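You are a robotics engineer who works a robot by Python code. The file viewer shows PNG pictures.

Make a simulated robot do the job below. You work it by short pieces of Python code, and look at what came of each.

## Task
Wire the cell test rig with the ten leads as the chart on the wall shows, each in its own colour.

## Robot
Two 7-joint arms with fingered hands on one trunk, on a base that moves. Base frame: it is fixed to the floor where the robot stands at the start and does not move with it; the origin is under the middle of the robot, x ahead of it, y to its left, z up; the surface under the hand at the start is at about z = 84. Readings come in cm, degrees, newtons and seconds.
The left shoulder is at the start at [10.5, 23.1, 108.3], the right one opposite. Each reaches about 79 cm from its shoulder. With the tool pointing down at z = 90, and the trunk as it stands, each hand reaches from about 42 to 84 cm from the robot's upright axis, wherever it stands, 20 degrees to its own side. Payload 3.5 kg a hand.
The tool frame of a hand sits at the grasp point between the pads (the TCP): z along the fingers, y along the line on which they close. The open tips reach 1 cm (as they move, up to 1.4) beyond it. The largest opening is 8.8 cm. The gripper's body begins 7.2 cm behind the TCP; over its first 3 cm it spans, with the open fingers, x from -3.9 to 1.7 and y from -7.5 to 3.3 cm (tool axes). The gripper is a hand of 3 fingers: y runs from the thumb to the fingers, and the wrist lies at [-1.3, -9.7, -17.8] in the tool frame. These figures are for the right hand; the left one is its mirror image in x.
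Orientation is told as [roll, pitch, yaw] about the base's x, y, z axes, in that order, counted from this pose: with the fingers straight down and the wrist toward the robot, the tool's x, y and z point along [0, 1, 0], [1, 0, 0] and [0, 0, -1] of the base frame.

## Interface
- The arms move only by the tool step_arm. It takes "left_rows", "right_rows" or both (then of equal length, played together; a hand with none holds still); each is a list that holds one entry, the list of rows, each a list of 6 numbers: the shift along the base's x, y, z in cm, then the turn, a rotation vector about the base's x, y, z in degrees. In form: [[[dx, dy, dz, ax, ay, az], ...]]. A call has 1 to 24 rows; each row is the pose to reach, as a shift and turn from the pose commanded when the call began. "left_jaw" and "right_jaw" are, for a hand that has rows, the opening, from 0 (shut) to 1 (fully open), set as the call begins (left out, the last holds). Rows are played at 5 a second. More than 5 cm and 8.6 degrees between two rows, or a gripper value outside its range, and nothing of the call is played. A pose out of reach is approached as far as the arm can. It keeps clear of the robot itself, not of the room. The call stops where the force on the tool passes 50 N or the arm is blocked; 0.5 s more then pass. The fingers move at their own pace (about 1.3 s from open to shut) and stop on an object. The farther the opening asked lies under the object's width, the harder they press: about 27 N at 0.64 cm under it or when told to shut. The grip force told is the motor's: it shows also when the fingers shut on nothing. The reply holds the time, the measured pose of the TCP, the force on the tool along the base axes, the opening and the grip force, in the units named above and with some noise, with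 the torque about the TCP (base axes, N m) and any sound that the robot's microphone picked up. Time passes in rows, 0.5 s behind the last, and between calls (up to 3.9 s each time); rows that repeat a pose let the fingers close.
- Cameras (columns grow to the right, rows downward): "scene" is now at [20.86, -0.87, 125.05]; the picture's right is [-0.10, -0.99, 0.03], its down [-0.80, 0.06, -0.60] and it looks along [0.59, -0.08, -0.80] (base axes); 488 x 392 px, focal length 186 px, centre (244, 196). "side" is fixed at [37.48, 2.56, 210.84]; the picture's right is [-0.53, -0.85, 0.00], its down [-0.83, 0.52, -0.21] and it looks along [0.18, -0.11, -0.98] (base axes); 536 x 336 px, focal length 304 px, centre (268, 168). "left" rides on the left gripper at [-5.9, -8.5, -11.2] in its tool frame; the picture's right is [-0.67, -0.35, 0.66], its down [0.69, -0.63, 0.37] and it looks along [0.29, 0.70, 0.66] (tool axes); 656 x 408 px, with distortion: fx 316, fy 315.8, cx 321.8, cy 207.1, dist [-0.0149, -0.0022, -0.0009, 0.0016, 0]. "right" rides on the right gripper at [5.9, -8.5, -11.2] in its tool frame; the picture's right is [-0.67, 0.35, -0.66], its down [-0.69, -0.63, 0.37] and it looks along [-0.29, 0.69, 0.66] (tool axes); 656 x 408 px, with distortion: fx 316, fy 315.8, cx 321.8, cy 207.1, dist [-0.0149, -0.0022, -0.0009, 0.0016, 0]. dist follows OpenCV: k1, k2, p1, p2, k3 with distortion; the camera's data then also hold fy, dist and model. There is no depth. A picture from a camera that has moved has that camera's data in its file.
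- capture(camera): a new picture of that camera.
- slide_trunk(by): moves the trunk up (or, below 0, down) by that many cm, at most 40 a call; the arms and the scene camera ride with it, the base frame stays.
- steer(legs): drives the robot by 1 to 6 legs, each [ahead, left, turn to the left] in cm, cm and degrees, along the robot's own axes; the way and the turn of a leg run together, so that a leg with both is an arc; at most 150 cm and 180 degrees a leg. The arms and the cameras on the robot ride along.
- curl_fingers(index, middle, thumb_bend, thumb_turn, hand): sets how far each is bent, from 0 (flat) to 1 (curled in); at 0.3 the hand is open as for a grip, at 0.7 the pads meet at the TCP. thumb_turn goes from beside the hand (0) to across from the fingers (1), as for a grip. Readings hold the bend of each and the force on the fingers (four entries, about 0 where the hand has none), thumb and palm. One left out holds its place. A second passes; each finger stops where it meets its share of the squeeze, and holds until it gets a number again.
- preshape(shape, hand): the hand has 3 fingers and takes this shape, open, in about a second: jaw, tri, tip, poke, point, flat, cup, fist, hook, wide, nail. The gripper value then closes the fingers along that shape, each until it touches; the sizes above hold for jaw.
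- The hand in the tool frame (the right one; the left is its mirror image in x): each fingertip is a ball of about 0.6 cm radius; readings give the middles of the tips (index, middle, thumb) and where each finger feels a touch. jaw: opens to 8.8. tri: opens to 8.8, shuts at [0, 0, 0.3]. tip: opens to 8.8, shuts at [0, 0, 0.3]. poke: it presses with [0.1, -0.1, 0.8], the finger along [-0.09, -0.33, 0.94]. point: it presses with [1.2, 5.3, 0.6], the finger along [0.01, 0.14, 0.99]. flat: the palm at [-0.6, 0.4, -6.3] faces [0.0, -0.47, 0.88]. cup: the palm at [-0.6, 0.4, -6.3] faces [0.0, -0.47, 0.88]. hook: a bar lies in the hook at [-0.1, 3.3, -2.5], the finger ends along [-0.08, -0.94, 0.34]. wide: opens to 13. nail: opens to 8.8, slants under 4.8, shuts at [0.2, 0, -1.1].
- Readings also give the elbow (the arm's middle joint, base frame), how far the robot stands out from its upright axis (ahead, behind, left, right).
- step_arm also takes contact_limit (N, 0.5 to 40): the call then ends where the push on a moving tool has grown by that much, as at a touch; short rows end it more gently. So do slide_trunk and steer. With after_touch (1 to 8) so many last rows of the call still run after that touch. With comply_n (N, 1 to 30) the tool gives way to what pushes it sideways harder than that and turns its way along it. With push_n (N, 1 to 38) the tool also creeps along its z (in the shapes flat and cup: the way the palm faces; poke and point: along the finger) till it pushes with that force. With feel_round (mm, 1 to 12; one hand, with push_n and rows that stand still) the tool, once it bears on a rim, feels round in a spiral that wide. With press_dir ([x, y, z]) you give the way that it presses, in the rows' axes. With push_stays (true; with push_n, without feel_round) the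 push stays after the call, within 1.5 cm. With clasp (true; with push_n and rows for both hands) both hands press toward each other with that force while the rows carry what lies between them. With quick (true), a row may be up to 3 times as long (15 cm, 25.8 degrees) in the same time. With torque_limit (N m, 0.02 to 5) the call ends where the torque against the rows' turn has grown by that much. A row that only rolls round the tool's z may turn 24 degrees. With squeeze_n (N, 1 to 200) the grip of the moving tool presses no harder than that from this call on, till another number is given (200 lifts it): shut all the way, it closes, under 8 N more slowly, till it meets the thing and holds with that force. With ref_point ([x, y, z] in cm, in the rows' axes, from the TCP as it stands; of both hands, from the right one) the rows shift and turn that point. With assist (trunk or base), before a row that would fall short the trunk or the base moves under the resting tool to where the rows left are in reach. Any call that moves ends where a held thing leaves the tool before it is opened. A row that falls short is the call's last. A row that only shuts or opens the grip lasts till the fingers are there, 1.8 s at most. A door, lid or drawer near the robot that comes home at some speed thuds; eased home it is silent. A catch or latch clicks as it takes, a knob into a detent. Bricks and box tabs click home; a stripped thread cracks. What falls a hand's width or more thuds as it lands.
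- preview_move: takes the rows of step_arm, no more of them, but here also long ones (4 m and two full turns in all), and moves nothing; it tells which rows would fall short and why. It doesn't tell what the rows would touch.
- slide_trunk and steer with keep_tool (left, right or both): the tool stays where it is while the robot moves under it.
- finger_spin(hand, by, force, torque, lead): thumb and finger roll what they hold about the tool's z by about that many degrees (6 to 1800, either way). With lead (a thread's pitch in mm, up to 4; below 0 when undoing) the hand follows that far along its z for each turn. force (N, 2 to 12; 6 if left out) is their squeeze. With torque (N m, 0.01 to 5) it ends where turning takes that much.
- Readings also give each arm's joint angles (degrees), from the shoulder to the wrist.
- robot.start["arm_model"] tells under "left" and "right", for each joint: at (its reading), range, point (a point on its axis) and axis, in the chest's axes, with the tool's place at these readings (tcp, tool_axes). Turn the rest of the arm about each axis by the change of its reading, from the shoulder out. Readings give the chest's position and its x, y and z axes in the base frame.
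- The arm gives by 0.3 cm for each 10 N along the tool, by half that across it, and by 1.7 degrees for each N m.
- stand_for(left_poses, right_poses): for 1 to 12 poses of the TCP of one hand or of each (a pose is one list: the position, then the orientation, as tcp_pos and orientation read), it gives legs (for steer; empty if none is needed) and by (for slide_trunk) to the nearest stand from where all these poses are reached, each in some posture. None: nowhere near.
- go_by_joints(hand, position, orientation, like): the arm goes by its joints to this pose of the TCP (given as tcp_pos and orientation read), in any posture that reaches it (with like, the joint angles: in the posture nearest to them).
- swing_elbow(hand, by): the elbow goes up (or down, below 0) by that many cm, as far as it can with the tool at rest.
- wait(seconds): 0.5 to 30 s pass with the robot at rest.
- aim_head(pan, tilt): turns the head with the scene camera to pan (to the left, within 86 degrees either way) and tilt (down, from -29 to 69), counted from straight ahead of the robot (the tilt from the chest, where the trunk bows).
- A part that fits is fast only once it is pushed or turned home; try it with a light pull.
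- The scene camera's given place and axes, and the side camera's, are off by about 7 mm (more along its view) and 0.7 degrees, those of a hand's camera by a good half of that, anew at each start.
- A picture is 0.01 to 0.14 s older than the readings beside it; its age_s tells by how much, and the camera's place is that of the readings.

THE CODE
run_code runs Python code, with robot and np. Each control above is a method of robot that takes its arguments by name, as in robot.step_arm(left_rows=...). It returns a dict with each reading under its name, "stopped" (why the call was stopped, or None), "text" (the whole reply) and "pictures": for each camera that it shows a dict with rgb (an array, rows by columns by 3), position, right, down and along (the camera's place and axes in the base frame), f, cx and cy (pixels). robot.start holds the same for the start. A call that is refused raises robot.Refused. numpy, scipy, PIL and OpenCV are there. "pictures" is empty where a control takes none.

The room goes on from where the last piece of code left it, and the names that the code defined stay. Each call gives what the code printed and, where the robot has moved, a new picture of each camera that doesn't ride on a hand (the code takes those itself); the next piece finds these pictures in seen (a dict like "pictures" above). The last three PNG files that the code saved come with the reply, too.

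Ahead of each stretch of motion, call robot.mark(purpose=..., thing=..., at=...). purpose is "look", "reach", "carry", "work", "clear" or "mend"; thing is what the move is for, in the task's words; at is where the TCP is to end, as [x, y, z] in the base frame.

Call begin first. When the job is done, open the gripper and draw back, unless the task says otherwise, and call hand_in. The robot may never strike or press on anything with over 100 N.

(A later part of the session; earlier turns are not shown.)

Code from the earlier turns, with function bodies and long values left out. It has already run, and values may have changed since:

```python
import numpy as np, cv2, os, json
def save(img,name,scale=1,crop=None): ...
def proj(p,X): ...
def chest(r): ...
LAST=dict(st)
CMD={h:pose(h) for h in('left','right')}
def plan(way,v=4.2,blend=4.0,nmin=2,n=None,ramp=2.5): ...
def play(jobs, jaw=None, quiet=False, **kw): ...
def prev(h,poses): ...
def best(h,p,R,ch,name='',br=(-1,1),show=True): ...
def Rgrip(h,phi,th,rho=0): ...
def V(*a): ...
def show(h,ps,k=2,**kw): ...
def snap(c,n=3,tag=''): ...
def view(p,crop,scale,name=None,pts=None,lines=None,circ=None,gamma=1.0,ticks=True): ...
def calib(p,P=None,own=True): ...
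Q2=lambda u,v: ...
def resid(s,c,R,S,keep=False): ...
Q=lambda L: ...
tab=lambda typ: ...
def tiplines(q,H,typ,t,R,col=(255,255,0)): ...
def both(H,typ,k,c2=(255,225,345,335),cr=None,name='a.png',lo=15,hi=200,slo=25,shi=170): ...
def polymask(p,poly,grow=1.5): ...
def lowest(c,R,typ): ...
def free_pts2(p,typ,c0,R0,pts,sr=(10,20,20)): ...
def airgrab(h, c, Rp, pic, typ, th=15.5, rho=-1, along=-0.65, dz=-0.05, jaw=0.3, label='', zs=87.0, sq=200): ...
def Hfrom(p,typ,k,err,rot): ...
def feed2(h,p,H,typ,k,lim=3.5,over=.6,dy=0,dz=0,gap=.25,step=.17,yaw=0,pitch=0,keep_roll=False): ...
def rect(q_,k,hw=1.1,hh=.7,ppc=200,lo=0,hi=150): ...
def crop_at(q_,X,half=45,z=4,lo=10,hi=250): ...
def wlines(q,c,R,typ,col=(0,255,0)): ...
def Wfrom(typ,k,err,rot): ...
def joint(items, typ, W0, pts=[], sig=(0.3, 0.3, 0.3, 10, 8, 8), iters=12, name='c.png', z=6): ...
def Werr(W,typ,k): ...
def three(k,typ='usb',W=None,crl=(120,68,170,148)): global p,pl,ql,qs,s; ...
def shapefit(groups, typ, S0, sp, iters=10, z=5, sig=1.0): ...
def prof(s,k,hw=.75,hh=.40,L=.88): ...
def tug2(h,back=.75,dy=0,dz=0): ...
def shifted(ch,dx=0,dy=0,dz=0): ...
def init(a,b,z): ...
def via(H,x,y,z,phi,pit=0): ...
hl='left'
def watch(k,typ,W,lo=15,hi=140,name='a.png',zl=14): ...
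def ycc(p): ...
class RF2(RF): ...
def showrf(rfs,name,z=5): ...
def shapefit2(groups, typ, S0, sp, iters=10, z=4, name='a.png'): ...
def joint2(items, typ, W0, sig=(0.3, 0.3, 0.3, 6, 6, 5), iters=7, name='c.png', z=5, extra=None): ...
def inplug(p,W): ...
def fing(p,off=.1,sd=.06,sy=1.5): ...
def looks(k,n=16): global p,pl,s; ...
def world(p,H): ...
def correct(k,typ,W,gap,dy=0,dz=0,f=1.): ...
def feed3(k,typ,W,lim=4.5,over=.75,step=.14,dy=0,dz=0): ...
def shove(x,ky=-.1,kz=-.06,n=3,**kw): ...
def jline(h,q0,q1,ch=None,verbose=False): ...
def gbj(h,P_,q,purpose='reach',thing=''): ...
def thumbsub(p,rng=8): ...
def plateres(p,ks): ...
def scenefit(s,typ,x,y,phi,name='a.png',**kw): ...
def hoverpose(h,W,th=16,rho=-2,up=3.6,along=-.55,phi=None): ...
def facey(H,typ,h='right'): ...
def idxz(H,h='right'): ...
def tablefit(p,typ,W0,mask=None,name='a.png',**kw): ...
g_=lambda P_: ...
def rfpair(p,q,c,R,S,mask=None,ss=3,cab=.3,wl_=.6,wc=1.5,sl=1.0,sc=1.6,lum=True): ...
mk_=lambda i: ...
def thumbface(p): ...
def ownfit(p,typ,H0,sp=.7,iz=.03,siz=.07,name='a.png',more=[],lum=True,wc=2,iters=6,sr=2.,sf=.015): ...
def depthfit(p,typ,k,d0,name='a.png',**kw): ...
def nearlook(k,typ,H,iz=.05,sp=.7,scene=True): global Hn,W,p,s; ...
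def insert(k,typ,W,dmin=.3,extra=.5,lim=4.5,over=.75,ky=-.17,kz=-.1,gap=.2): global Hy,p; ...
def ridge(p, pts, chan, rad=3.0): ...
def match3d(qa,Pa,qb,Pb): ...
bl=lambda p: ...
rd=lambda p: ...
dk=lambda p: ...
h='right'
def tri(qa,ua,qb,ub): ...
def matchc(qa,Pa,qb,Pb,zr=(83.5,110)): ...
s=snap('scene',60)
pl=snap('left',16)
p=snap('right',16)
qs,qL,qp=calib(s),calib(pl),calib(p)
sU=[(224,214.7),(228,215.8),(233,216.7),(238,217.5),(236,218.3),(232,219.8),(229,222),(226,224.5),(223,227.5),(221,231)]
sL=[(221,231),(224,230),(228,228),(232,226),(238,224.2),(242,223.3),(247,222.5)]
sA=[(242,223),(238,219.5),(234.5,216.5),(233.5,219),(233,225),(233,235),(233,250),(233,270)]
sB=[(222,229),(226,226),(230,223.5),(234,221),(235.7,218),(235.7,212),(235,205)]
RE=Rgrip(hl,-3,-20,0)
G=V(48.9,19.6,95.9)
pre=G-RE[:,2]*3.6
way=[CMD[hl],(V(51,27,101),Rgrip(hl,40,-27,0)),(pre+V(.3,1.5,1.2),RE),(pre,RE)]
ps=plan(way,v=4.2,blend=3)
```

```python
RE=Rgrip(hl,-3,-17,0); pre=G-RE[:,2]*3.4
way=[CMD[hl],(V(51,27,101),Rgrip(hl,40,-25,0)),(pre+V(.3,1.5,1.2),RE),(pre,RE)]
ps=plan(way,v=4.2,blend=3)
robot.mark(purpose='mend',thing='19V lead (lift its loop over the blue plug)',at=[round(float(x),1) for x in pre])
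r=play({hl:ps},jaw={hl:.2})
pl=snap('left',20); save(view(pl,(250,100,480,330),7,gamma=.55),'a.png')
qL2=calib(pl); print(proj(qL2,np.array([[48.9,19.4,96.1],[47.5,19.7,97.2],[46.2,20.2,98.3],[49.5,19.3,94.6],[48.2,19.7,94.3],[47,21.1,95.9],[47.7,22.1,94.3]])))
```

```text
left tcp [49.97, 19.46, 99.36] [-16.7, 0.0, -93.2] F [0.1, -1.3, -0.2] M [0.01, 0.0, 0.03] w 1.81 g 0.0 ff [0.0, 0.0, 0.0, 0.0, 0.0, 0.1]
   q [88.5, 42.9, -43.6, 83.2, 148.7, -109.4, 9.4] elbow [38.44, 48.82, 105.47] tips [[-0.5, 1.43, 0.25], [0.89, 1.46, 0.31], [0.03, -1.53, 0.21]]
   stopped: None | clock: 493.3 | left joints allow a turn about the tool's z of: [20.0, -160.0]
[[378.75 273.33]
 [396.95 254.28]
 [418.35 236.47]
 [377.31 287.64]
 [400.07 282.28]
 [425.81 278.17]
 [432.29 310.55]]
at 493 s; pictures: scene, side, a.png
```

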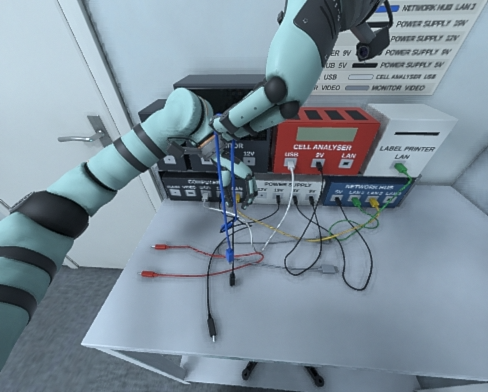

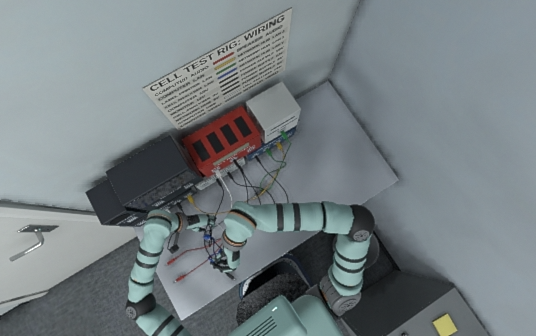

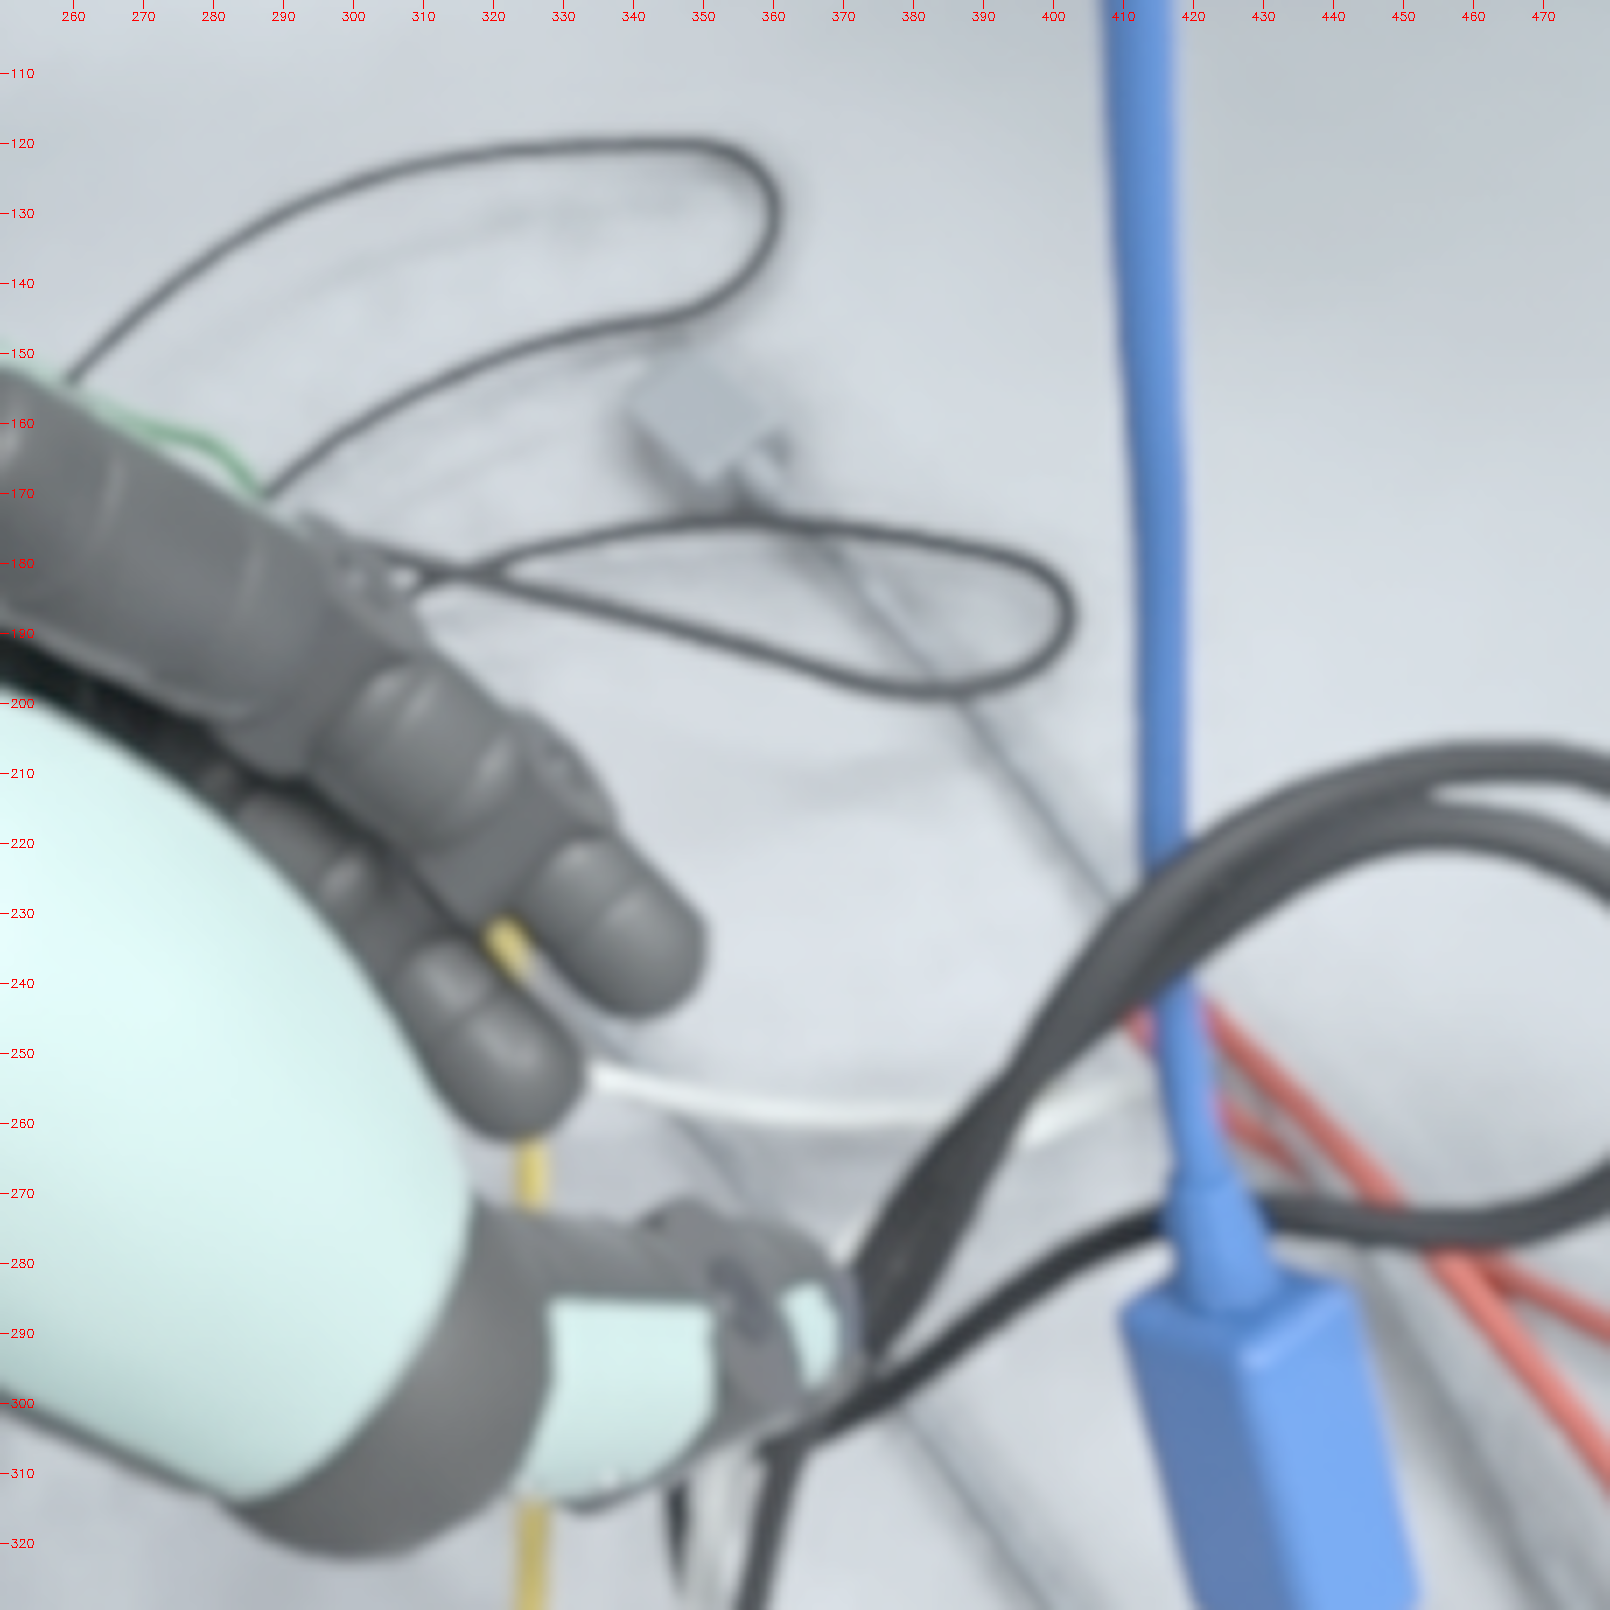

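```python
g1=V(48.6,19.55,95.55)
ps=plan([CMD[hl],(g1,RE)],v=1.6)
r=play({hl:ps},quiet=True); r=play({hl:[CMD[hl]]*2},jaw={hl:0},squeeze_n=10)
p1=snap('left',6)
ps=plan([CMD[hl],(g1+V(.4,1.2,1.4),RE),(g1+V(1.0,4.5,1.0),RE)],v=1.3,blend=2)
robot.mark(purpose='mend',thing='19V lead (lift its loop over the blue plug)',at=[49.6,24,96.5])
r=play({hl:ps})
pl=snap('left',8); save(np.hstack([view(p1,(280,130,560,400),3.4,gamma=.55),view(pl,(280,130,560,400),3.4,gamma=.55)]),'a.png'); s=snap('scene',20); save(view(s,(170,185,280,295),10,gamma=.7),'b.png')
```

```text
left tcp [48.63, 19.43, 95.6] [-16.7, 0.0, -93.2] F [-0.2, -0.4, -1.1] M [0.01, 0.02, 0.01] w 0.03 g 9.2 ff [0.0, 0.0, 0.0, 0.0, 0.0, 0.1]
   q [83.0, 43.0, -43.3, 88.6, 143.6, -105.5, 8.1] elbow [38.03, 49.87, 102.82] tips [[-0.49, 0.2, 0.28], [1.02, 0.41, 0.53], [0.0, -0.82, 0.46]]
   stopped: None | clock: 496.0 | left joints allow a turn about the tool's z of: [20.0, -160.0]
left tcp [49.62, 24.03, 96.76] [-16.6, 0.0, -93.1] F [0.6, -0.4, 0.0] M [-0.01, -0.01, 0.02] w 0.03 g 10.1 ff [0.1, 0.1, 0.0, 0.0, 0.0, 0.0]
   q [82.3, 48.7, -42.1, 87.5, 149.6, -109.7, 5.6] elbow [37.03, 52.42, 104.04] tips [[-0.54, 0.38, 0.45], [1.04, 0.26, 0.55], [0.07, -0.46, 0.34]]
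   stopped: None | clock: 498.3 | left joints allow a turn about the tool's z of: [20.0, -170.0]
at 499 s; pictures: scene, side, a.png, b.png
```

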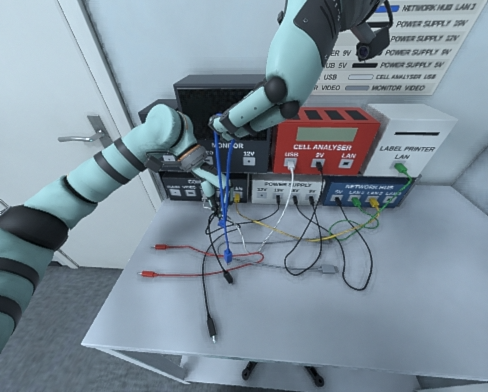

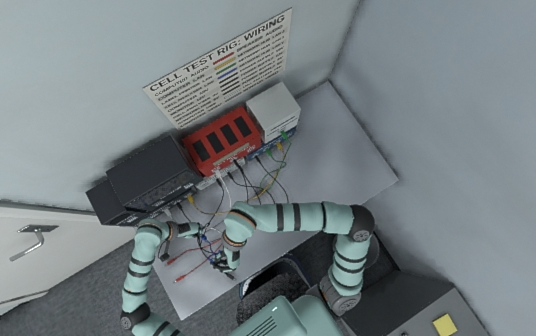

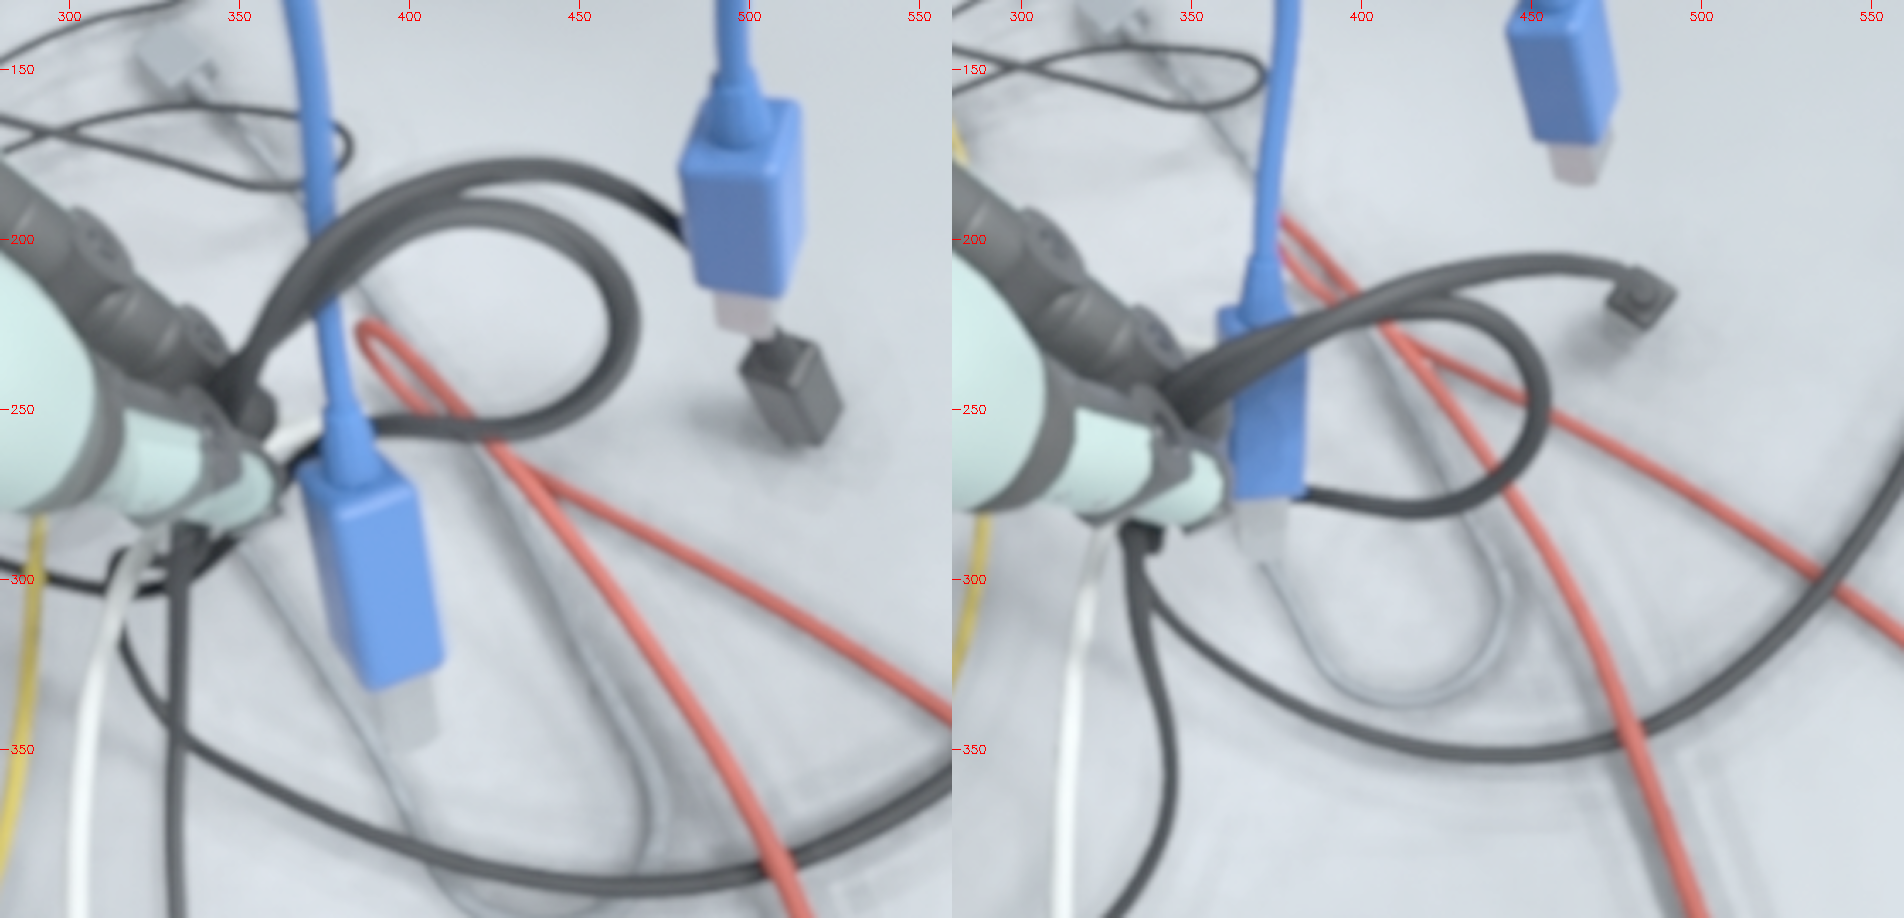

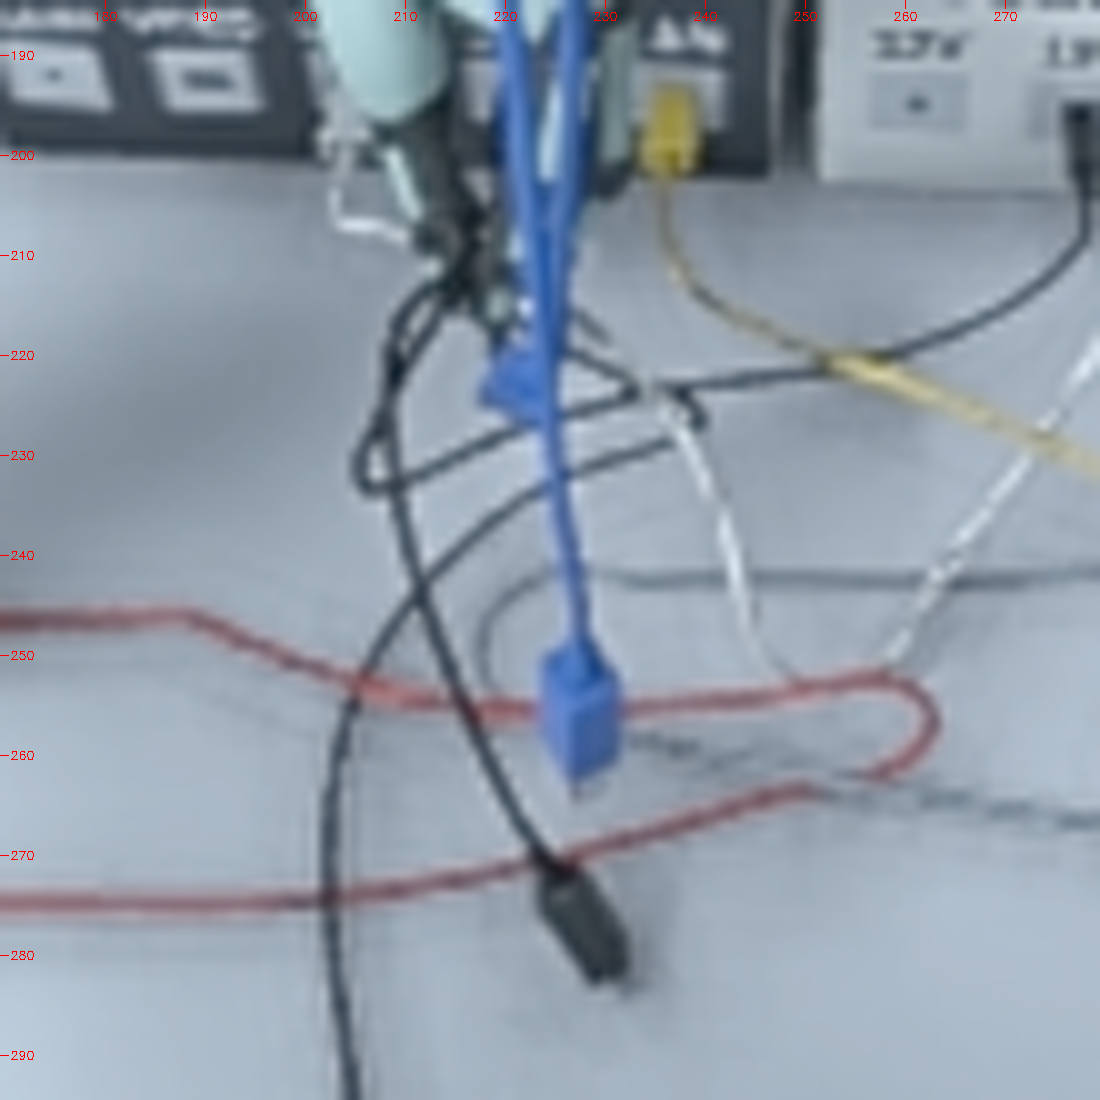

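```python
ch=chest(LAST)
for P,os in [((39,0,121),[(84,50,16),(70,55,16),(60,50,20)]),((44,-20,118),[(84,50,16),(70,55,16),(60,50,20),(60,30,25),(80,30,30)]),((46,-25,113),[(84,40,16),(70,40,16),(70,20,16),(90,20,25),(60,20,10)]),((39,-34,106),[(100,20,10),(90,10,10),(80,10,0),(110,0,20)]),((33,-41,95),[(120,0,0),(110,0,0),(100,0,0),(120,0,15)]),((30.5,-44,86.5),[(135,0,0),(120,0,0),(105,0,0),(120,0,15)])]:
    for o in os: best(h,V(*P),Rgrip(h,*o),ch,name=str((P,o)),br=(1,))
```

```text
((39, 0, 121), (84, 50, 16)) r | m47 [111, 80, -51, 97, -59, 117, 12] el[28, -31, 119] J7 -12..21
((39, 0, 121), (70, 55, 16)) r | m40 [86, 63, -6, 104, -83, 121, 39] el[33, -28, 110] J7 6..39
((39, 0, 121), (60, 50, 20)) r | m35 [90, 61, -5, 109, -95, 125, 50] el[34, -28, 111] J7 27..50
((44, -20, 118), (84, 50, 16)) r | none
((44, -20, 118), (70, 55, 16)) r | m24 [143, 99, -111, 77, -69, 140, -36] el[18, -35, 121] J7 -42..-30
((44, -20, 118), (60, 50, 20)) r | m37 [131, 104, -89, 86, -70, 127, -13] el[16, -36, 120] J7 -16..-8
((44, -20, 118), (60, 30, 25)) r | m28 [140, 98, -93, 88, -90, 136, -4] el[18, -34, 122] J7 -12..-3
((44, -20, 118), (80, 30, 30)) r | m20 [150, 96, -107, 85, -94, 144, -33] el[18, -34, 123] J7 -40..-32
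((46, -25, 113), (84, 40, 16)) r | m0 [154, 83, -145, 63, -93, 164, -84] el[22, -30, 126] J7 -83..-83
((46, -25, 113), (70, 40, 16)) r | m19 [149, 93, -128, 70, -83, 145, -46] el[20, -33, 123] J7 -48..-45
((46, -25, 113), (70, 20, 16)) r | m15 [152, 89, -127, 73, -97, 149, -36] el[21, -32, 125] J7 -41..-35
((46, -25, 113), (90, 20, 25)) r | m15 [154, 90, -126, 78, -104, 149, -55] el[20, -32, 125] J7 -62..-53
((46, -25, 113), (60, 20, 10)) r | m14 [151, 88, -128, 70, -92, 150, -27] el[21, -31, 125] J7 -30..-26
((39, -34, 106), (100, 20, 10)) r | none
((39, -34, 106), (90, 10, 10)) r | none
((39, -34, 106), (80, 10, 0)) r | none
((39, -34, 106), (110, 0, 20)) r | none
((33, -41, 95), (120, 0, 0)) r | m27 [17, 120, -18, 101, -126, 134, -73] el[13, -35, 121] J7 -93..-63
((33, -41, 95), (110, 0, 0)) r | m26 [7, 119, -9, 96, -125, 138, -70] el[14, -35, 120] J7 -87..-61
((33, -41, 95), (100, 0, 0)) r | m2 [149, 110, -144, 94, -152, 162, -79] el[14, -37, 117] J7 -80..-79
((33, -41, 95), (120, 0, 15)) r | m25 [100, 122, -92, 107, -131, 131, -73] el[8, -37, 117] J7 -89..-62
((30.5, -44, 86.5), (135, 0, 0)) r | m30 [67, 117, -78, 111, -133, 113, -69] el[11, -37, 117] J7 -83..-56
((30.5, -44, 86.5), (120, 0, 0)) r | m33 [67, 114, -78, 104, -130, 120, -64] el[12, -37, 116] J7 -68..-54
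((30.5, -44, 86.5), (105, 0, 0)) r | m36 [-15, 111, 4, 93, -123, 126, -58] el[13, -37, 115] J7 -59..-57
((30.5, -44, 86.5), (120, 0, 15)) r | m25 [78, 122, -90, 107, -115, 100, -59] el[8, -37, 118] J7 -86..-55
at 499 s; pictures: none, as the robot has not moved
```

```python
for P,os in [((42,-15,120),[(50,50,16),(40,40,16)]),((50,-28,117),[(45,45,10),(30,40,10),(30,30,0),(45,30,20),(60,40,25)]),((55,-33,113),[(45,40,10),(30,30,0),(45,30,20),(60,30,30),(30,20,15)]),((44,-30,108),[(45,30,10),(60,20,15),(75,20,20),(45,10,10)]),((35,-27,99),[(60,10,10),(75,10,10),(75,0,0),(50,0,0)]),((30,-25,86.5),[(75,0,0),(60,0,0),(45,0,0)])]:
    for o in os: best(h,V(*P),Rgrip(h,*o),ch,name=str((P,o)),br=(1,))
```

```text
((42, -15, 120), (50, 50, 16)) r | m47 [77, 100, -19, 95, -69, 117, 21] el[18, -37, 116] J7 14..25
((42, -15, 120), (40, 40, 16)) r | m46 [95, 100, -35, 98, -76, 118, 37] el[18, -36, 118] J7 29..39
((50, -28, 117), (45, 45, 10)) r | m26 [140, 92, -116, 56, -73, 138, -22] el[21, -33, 122] J7 -26..-19
((50, -28, 117), (30, 40, 10)) r | m41 [129, 99, -92, 67, -76, 123, 10] el[19, -35, 120] J7 -1..11
((50, -28, 117), (30, 30, 0)) r | m24 [141, 88, -117, 53, -74, 140, 0] el[22, -32, 123] J7 -5..2
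((50, -28, 117), (45, 30, 20)) r | m25 [141, 91, -106, 62, -92, 139, -12] el[21, -33, 123] J7 -23..-12
((50, -28, 117), (60, 40, 25)) r | m23 [147, 90, -121, 59, -85, 141, -40] el[21, -32, 124] J7 -45..-40
((55, -33, 113), (45, 40, 10)) r | none
((55, -33, 113), (30, 30, 0)) r | none
((55, -33, 113), (45, 30, 20)) r | m21 [133, 77, -124, 35, -85, 143, -38] el[28, -29, 123] J7 -43..-37
((55, -33, 113), (60, 30, 30)) r | m26 [136, 81, -121, 43, -88, 137, -48] el[26, -30, 123] J7 -57..-47
((55, -33, 113), (30, 20, 15)) r | m19 [133, 74, -124, 31, -87, 145, -19] el[29, -27, 123] J7 -27..-18
((44, -30, 108), (45, 30, 10)) r | m32 [132, 106, -108, 79, -83, 132, -8] el[16, -36, 118] J7 -15..-7
((44, -30, 108), (60, 20, 15)) r | m21 [144, 100, -120, 78, -99, 143, -25] el[18, -35, 121] J7 -33..-24
((44, -30, 108), (75, 20, 20)) r | m19 [149, 99, -126, 80, -104, 145, -42] el[18, -35, 121] J7 -50..-41
((44, -30, 108), (45, 10, 10)) r | m21 [143, 97, -121, 76, -97, 143, -6] el[19, -34, 121] J7 -13..-5
((35, -27, 99), (60, 10, 10)) r | m32 [111, 115, -92, 109, -94, 130, -1] el[12, -37, 117] J7 -15..0
((35, -27, 99), (75, 10, 10)) r | m32 [37, 115, -20, 106, -93, 132, -18] el[13, -36, 119] J7 -29..-18
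((35, -27, 99), (75, 0, 0)) r | m16 [143, 102, -130, 104, -110, 148, -22] el[17, -36, 119] J7 -29..-20
((35, -27, 99), (50, 0, 0)) r | m26 [132, 108, -118, 102, -95, 138, 6] el[15, -37, 117] J7 -1..6
((30, -25, 86.5), (75, 0, 0)) r | m27 [20, 98, -14, 117, -109, 132, -1] el[14, -39, 110] J7 -8..3
((30, -25, 86.5), (60, 0, 0)) r | m29 [6, 96, 0, 115, -102, 126, 13] el[13, -39, 109] J7 2..14
((30, -25, 86.5), (45, 0, 0)) r | m29 [11, 117, -21, 115, -68, 94, 23] el[13, -36, 119] J7 3..25
at 499 s; pictures: none, as the robot has not moved
```

```python
cr=CMD[h]
ps=plan([cr,(V(38.5,10,123),Rgrip(h,77,51,16))],v=2.4)
robot.mark(purpose='carry',thing='blue lead',at=[38.5,10,123])
r=play({h:ps})
pl=snap('left',3); save(view(pl,(200,0,656,408),2.6,gamma=.7),'a.png'); s=snap('scene',3); save(view(s,(150,100,350,345),5,gamma=.8),'b.png')
```

```text
right tcp [38.57, 9.92, 123.07] [-50.9, 15.9, 167.1] F [-0.2, 0.4, 0.6] M [0.0, 0.03, 0.0] w 0.0 g 26.5 ff [0.0, 0.0, 0.0, 0.0, 0.1, 0.1]
   q [154.1, 74.3, -101.4, 100.2, -30.1, 88.3, 16.8] elbow [23.93, -25.75, 129.8] tips [[0.59, 0.43, 0.4], [-0.82, 0.17, 0.39], [-0.1, -0.21, 0.3]]
   stopped: None | clock: 500.4 | right joints allow a turn about the tool's z of: [210.0, -360.0]
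at 502 s; pictures: scene, side, a.png, b.png
```

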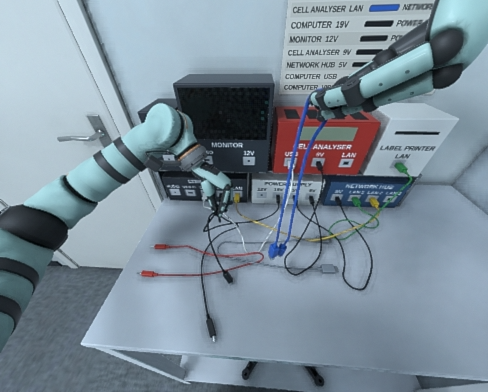

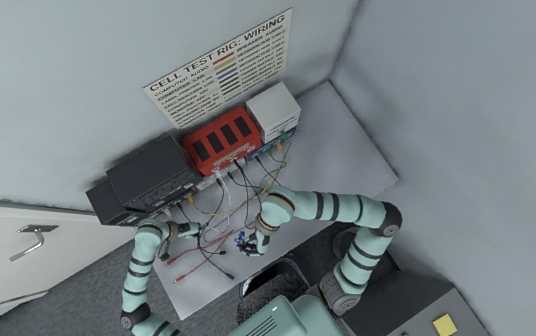

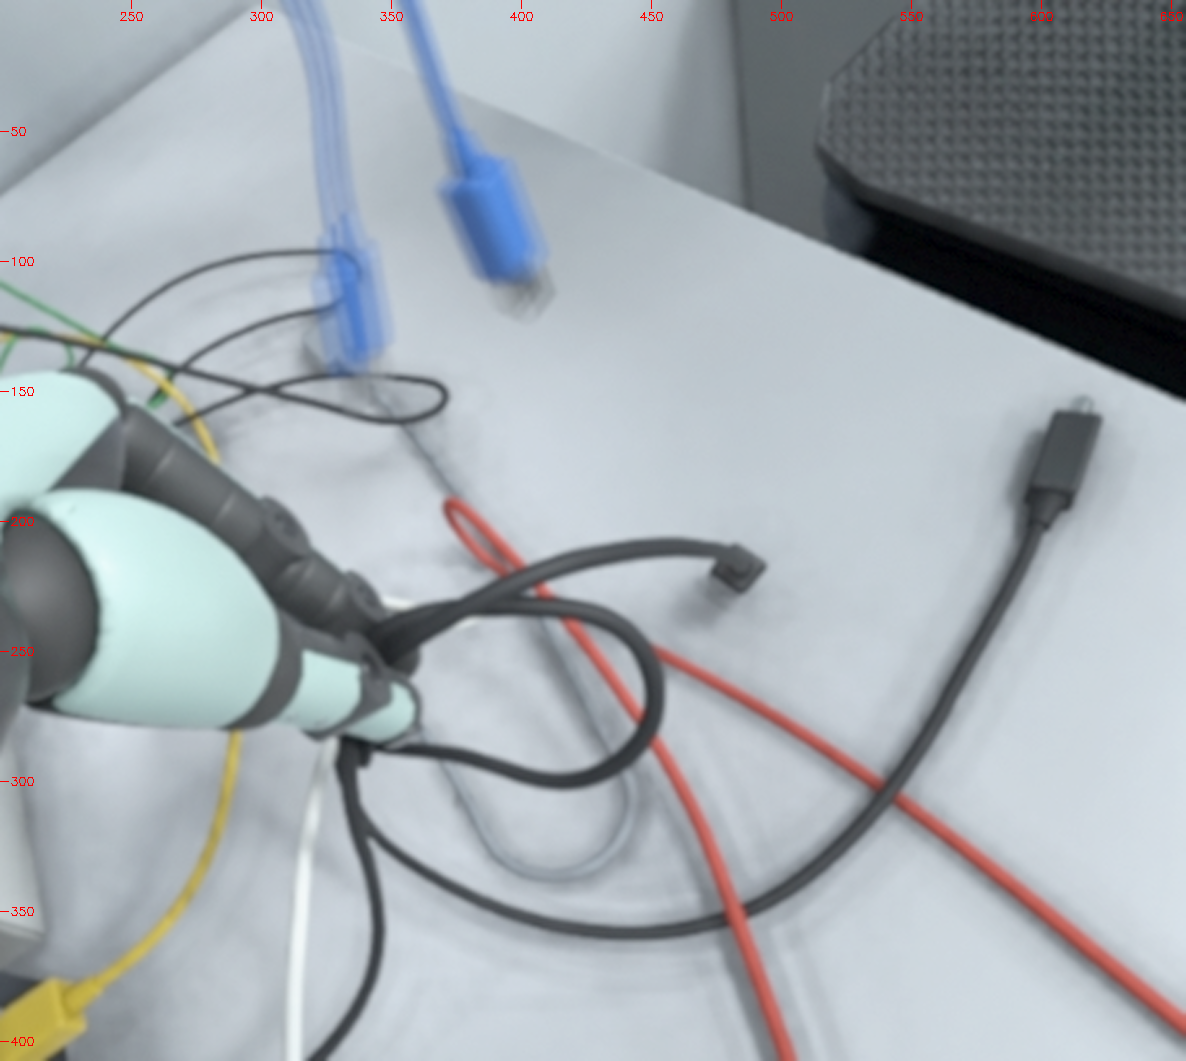

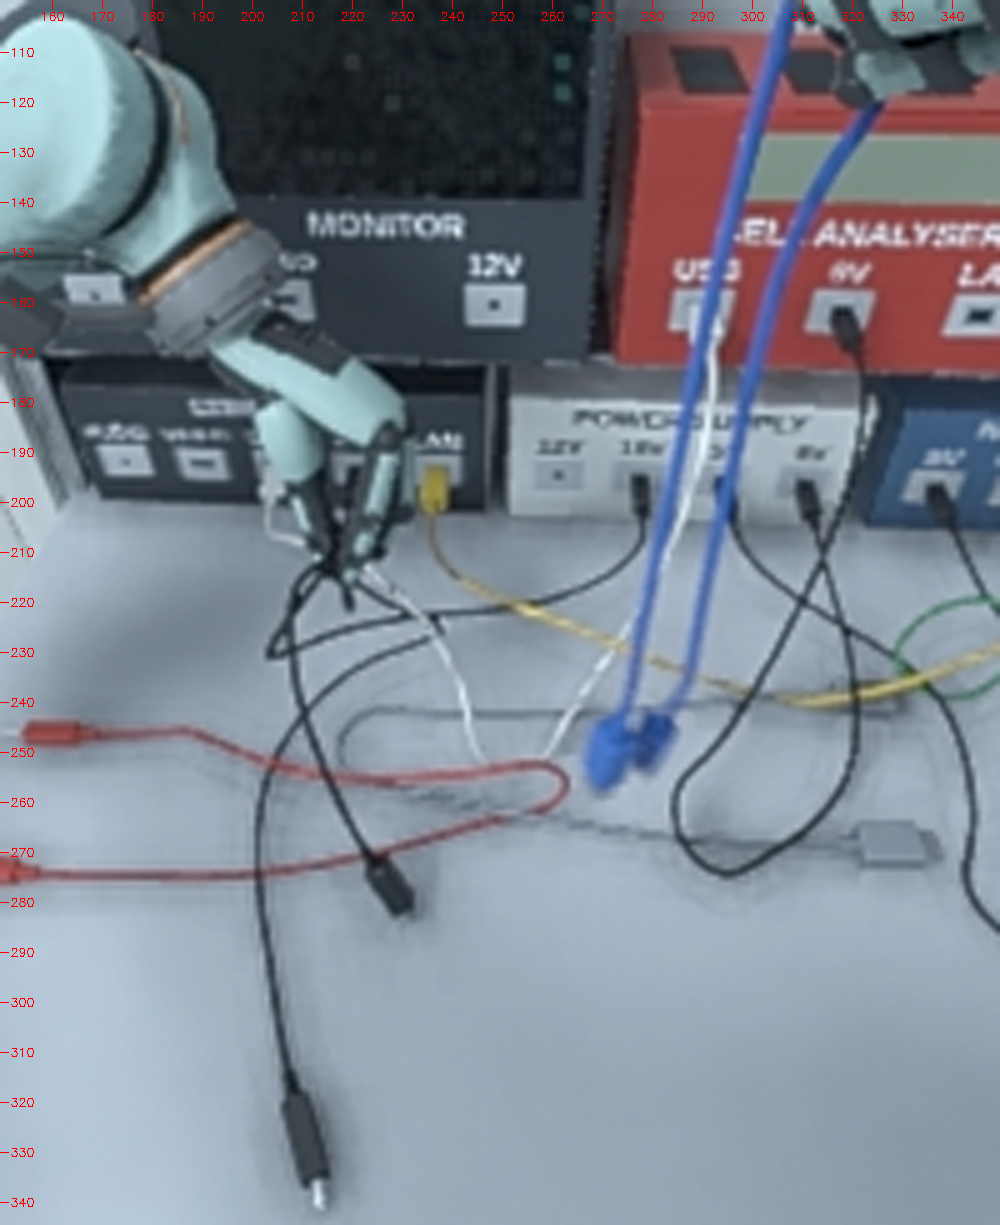

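```python
cr=CMD[h]
wayR=[cr,(V(39,-2,122.5),Rgrip(h,66,52,16)),(V(43,-16,120.5),Rgrip(h,50,45,16)),(V(49.5,-28.5,116.5),Rgrip(h,45,35,22))]
psR=plan(wayR,v=3.4,blend=6,ramp=3.5); show(h,psR,k=2); r_=prev(h,psR)
cl=CMD[hl]; psL=plan([cl,(V(50.5,25.5,91),Rgrip(hl,-3,-8,0)),(V(51,26.5,87.3),Rgrip(hl,-3,0,0))],v=1.4,blend=3); show(hl,psL,k=4)
```

```text
[ 38.6   8.1 122.9] [125.  75. -62. 101. -50.  94.  32.] 0.0 el [ 29. -28. 123.] wr [ 41.  -6. 137.]
[ 38.8   2.5 122.7] [117.  82. -53. 103. -54. 100.  32.] 0.0 el [ 26. -31. 121.] wr [ 40. -12. 137.]
[ 39.6  -4.  122.2] [111.  92. -50. 102. -57. 106.  28.] 0.0 el [ 22. -34. 119.] wr [ 39. -18. 137.]
[ 41.4 -10.3 121.3] [109.  97. -52.  97. -63. 114.  23.] 0.0 el [ 20. -35. 119.] wr [ 39. -24. 136.]
[ 43.4 -16.5 120.3] [109. 100. -56.  90. -72. 122.  16.] 0.0 el [ 18. -36. 119.] wr [ 40. -29. 136.]
[ 46.2 -22.2 118.5] [114.  99. -66.  81. -85. 132.   4.] 0.0 el [ 19. -35. 119.] wr [ 42. -33. 135.]
[ 48.7 -26.9 117. ] [122.  97. -79.  71. -94. 137.  -8.] 0.0 el [ 20. -35. 120.] wr [ 45. -36. 135.]
[ 49.5 -28.5 116.5] [126.  96. -85.  67. -96. 138. -11.] 0.0 el [ 20. -34. 120.] wr [ 45. -37. 134.]
16 rows; max step 3.32 4.33 4.33
every row is in reach
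right fingertips at the last pose, as now bent (base frame): [[49.1, -28.7, 115.7], [50.0, -27.8, 116.6], [49.8, -28.6, 116.3]]
[49.8 24.3 95.5] [  80.   48.  -40.   87.  147. -110.    4.] 0.0 el [ 37.  52. 103.] wr [ 56.  34. 112.]
[50.6 25.6 90.5] [  72.   50.  -39.   94.  134. -101.   -6.] 0.0 el [ 35.  54. 100.] wr [ 54.  35. 108.]
[51.  26.5 87.3] [ 67.  52. -38.  98. 125. -94. -13.] 0.0 el [33. 56. 98.] wr [ 53.  36. 105.]
10 rows; max step 1.35 2.54 2.54
at 503 s; pictures: scene, side
```

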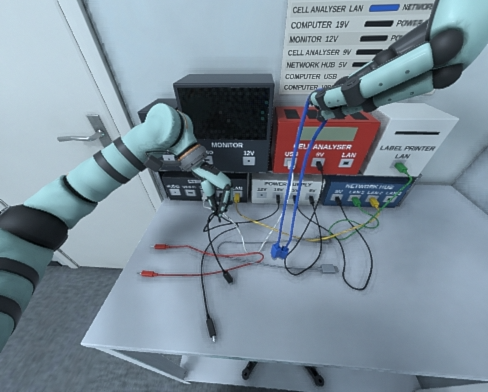

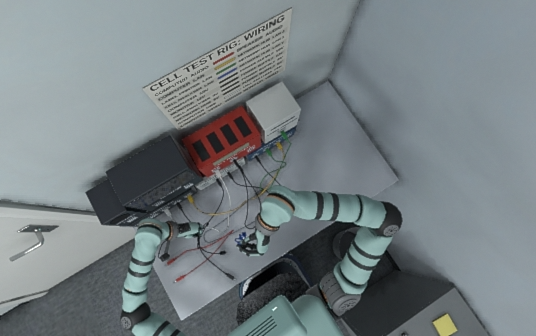

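```python
psR=plan(wayR,v=3.6,blend=6,ramp=5)
robot.mark(purpose='carry',thing='blue lead',at=[49.5,-28.5,116.5])
r=play({h:psR,hl:psL})
s=snap('scene',4); p=snap('right',4); save(view(s,(150,100,488,345),5,gamma=.8),'a.png'); save(view(p,(0,0,656,408),2,gamma=.8),'b.png')
```

```text
right tcp [49.52, -28.55, 116.43] [-35.1, 21.9, 135.1] F [0.9, -0.6, -0.7] M [-0.01, 0.03, -0.01] w 0.0 g 27.0 ff [0.0, 0.0, 0.0, 0.1, 0.0, 0.0]
   q [140.9, 96.3, -104.5, 67.7, -88.8, 133.5, -11.3] elbow [19.21, -33.84, 121.71] tips [[0.59, 0.43, 0.4], [-0.87, -0.02, 0.34], [-0.16, -0.22, 0.28]]
left tcp [51.03, 26.44, 87.41] [0.0, -0.1, -93.1] F [-0.8, -1.1, 1.7] M [-0.01, 0.0, 0.0] w 0.03 g 10.0 ff [0.0, 0.0, 0.0, 0.0, 0.0, 0.0]
   q [63.7, 48.5, -32.8, 99.2, 124.0, -99.3, -9.6] elbow [33.04, 55.0, 96.36] tips [[-0.54, 0.38, 0.45], [1.05, 0.18, 0.46], [0.07, -0.46, 0.34]]
   stopped: None | clock: 507.7 | left joints allow a turn about the tool's z of: [60.0, -130.0] | right joints allow a turn about the tool's z of: [130.0, -220.0]
at 509 s; pictures: scene, side, a.png, b.png
```

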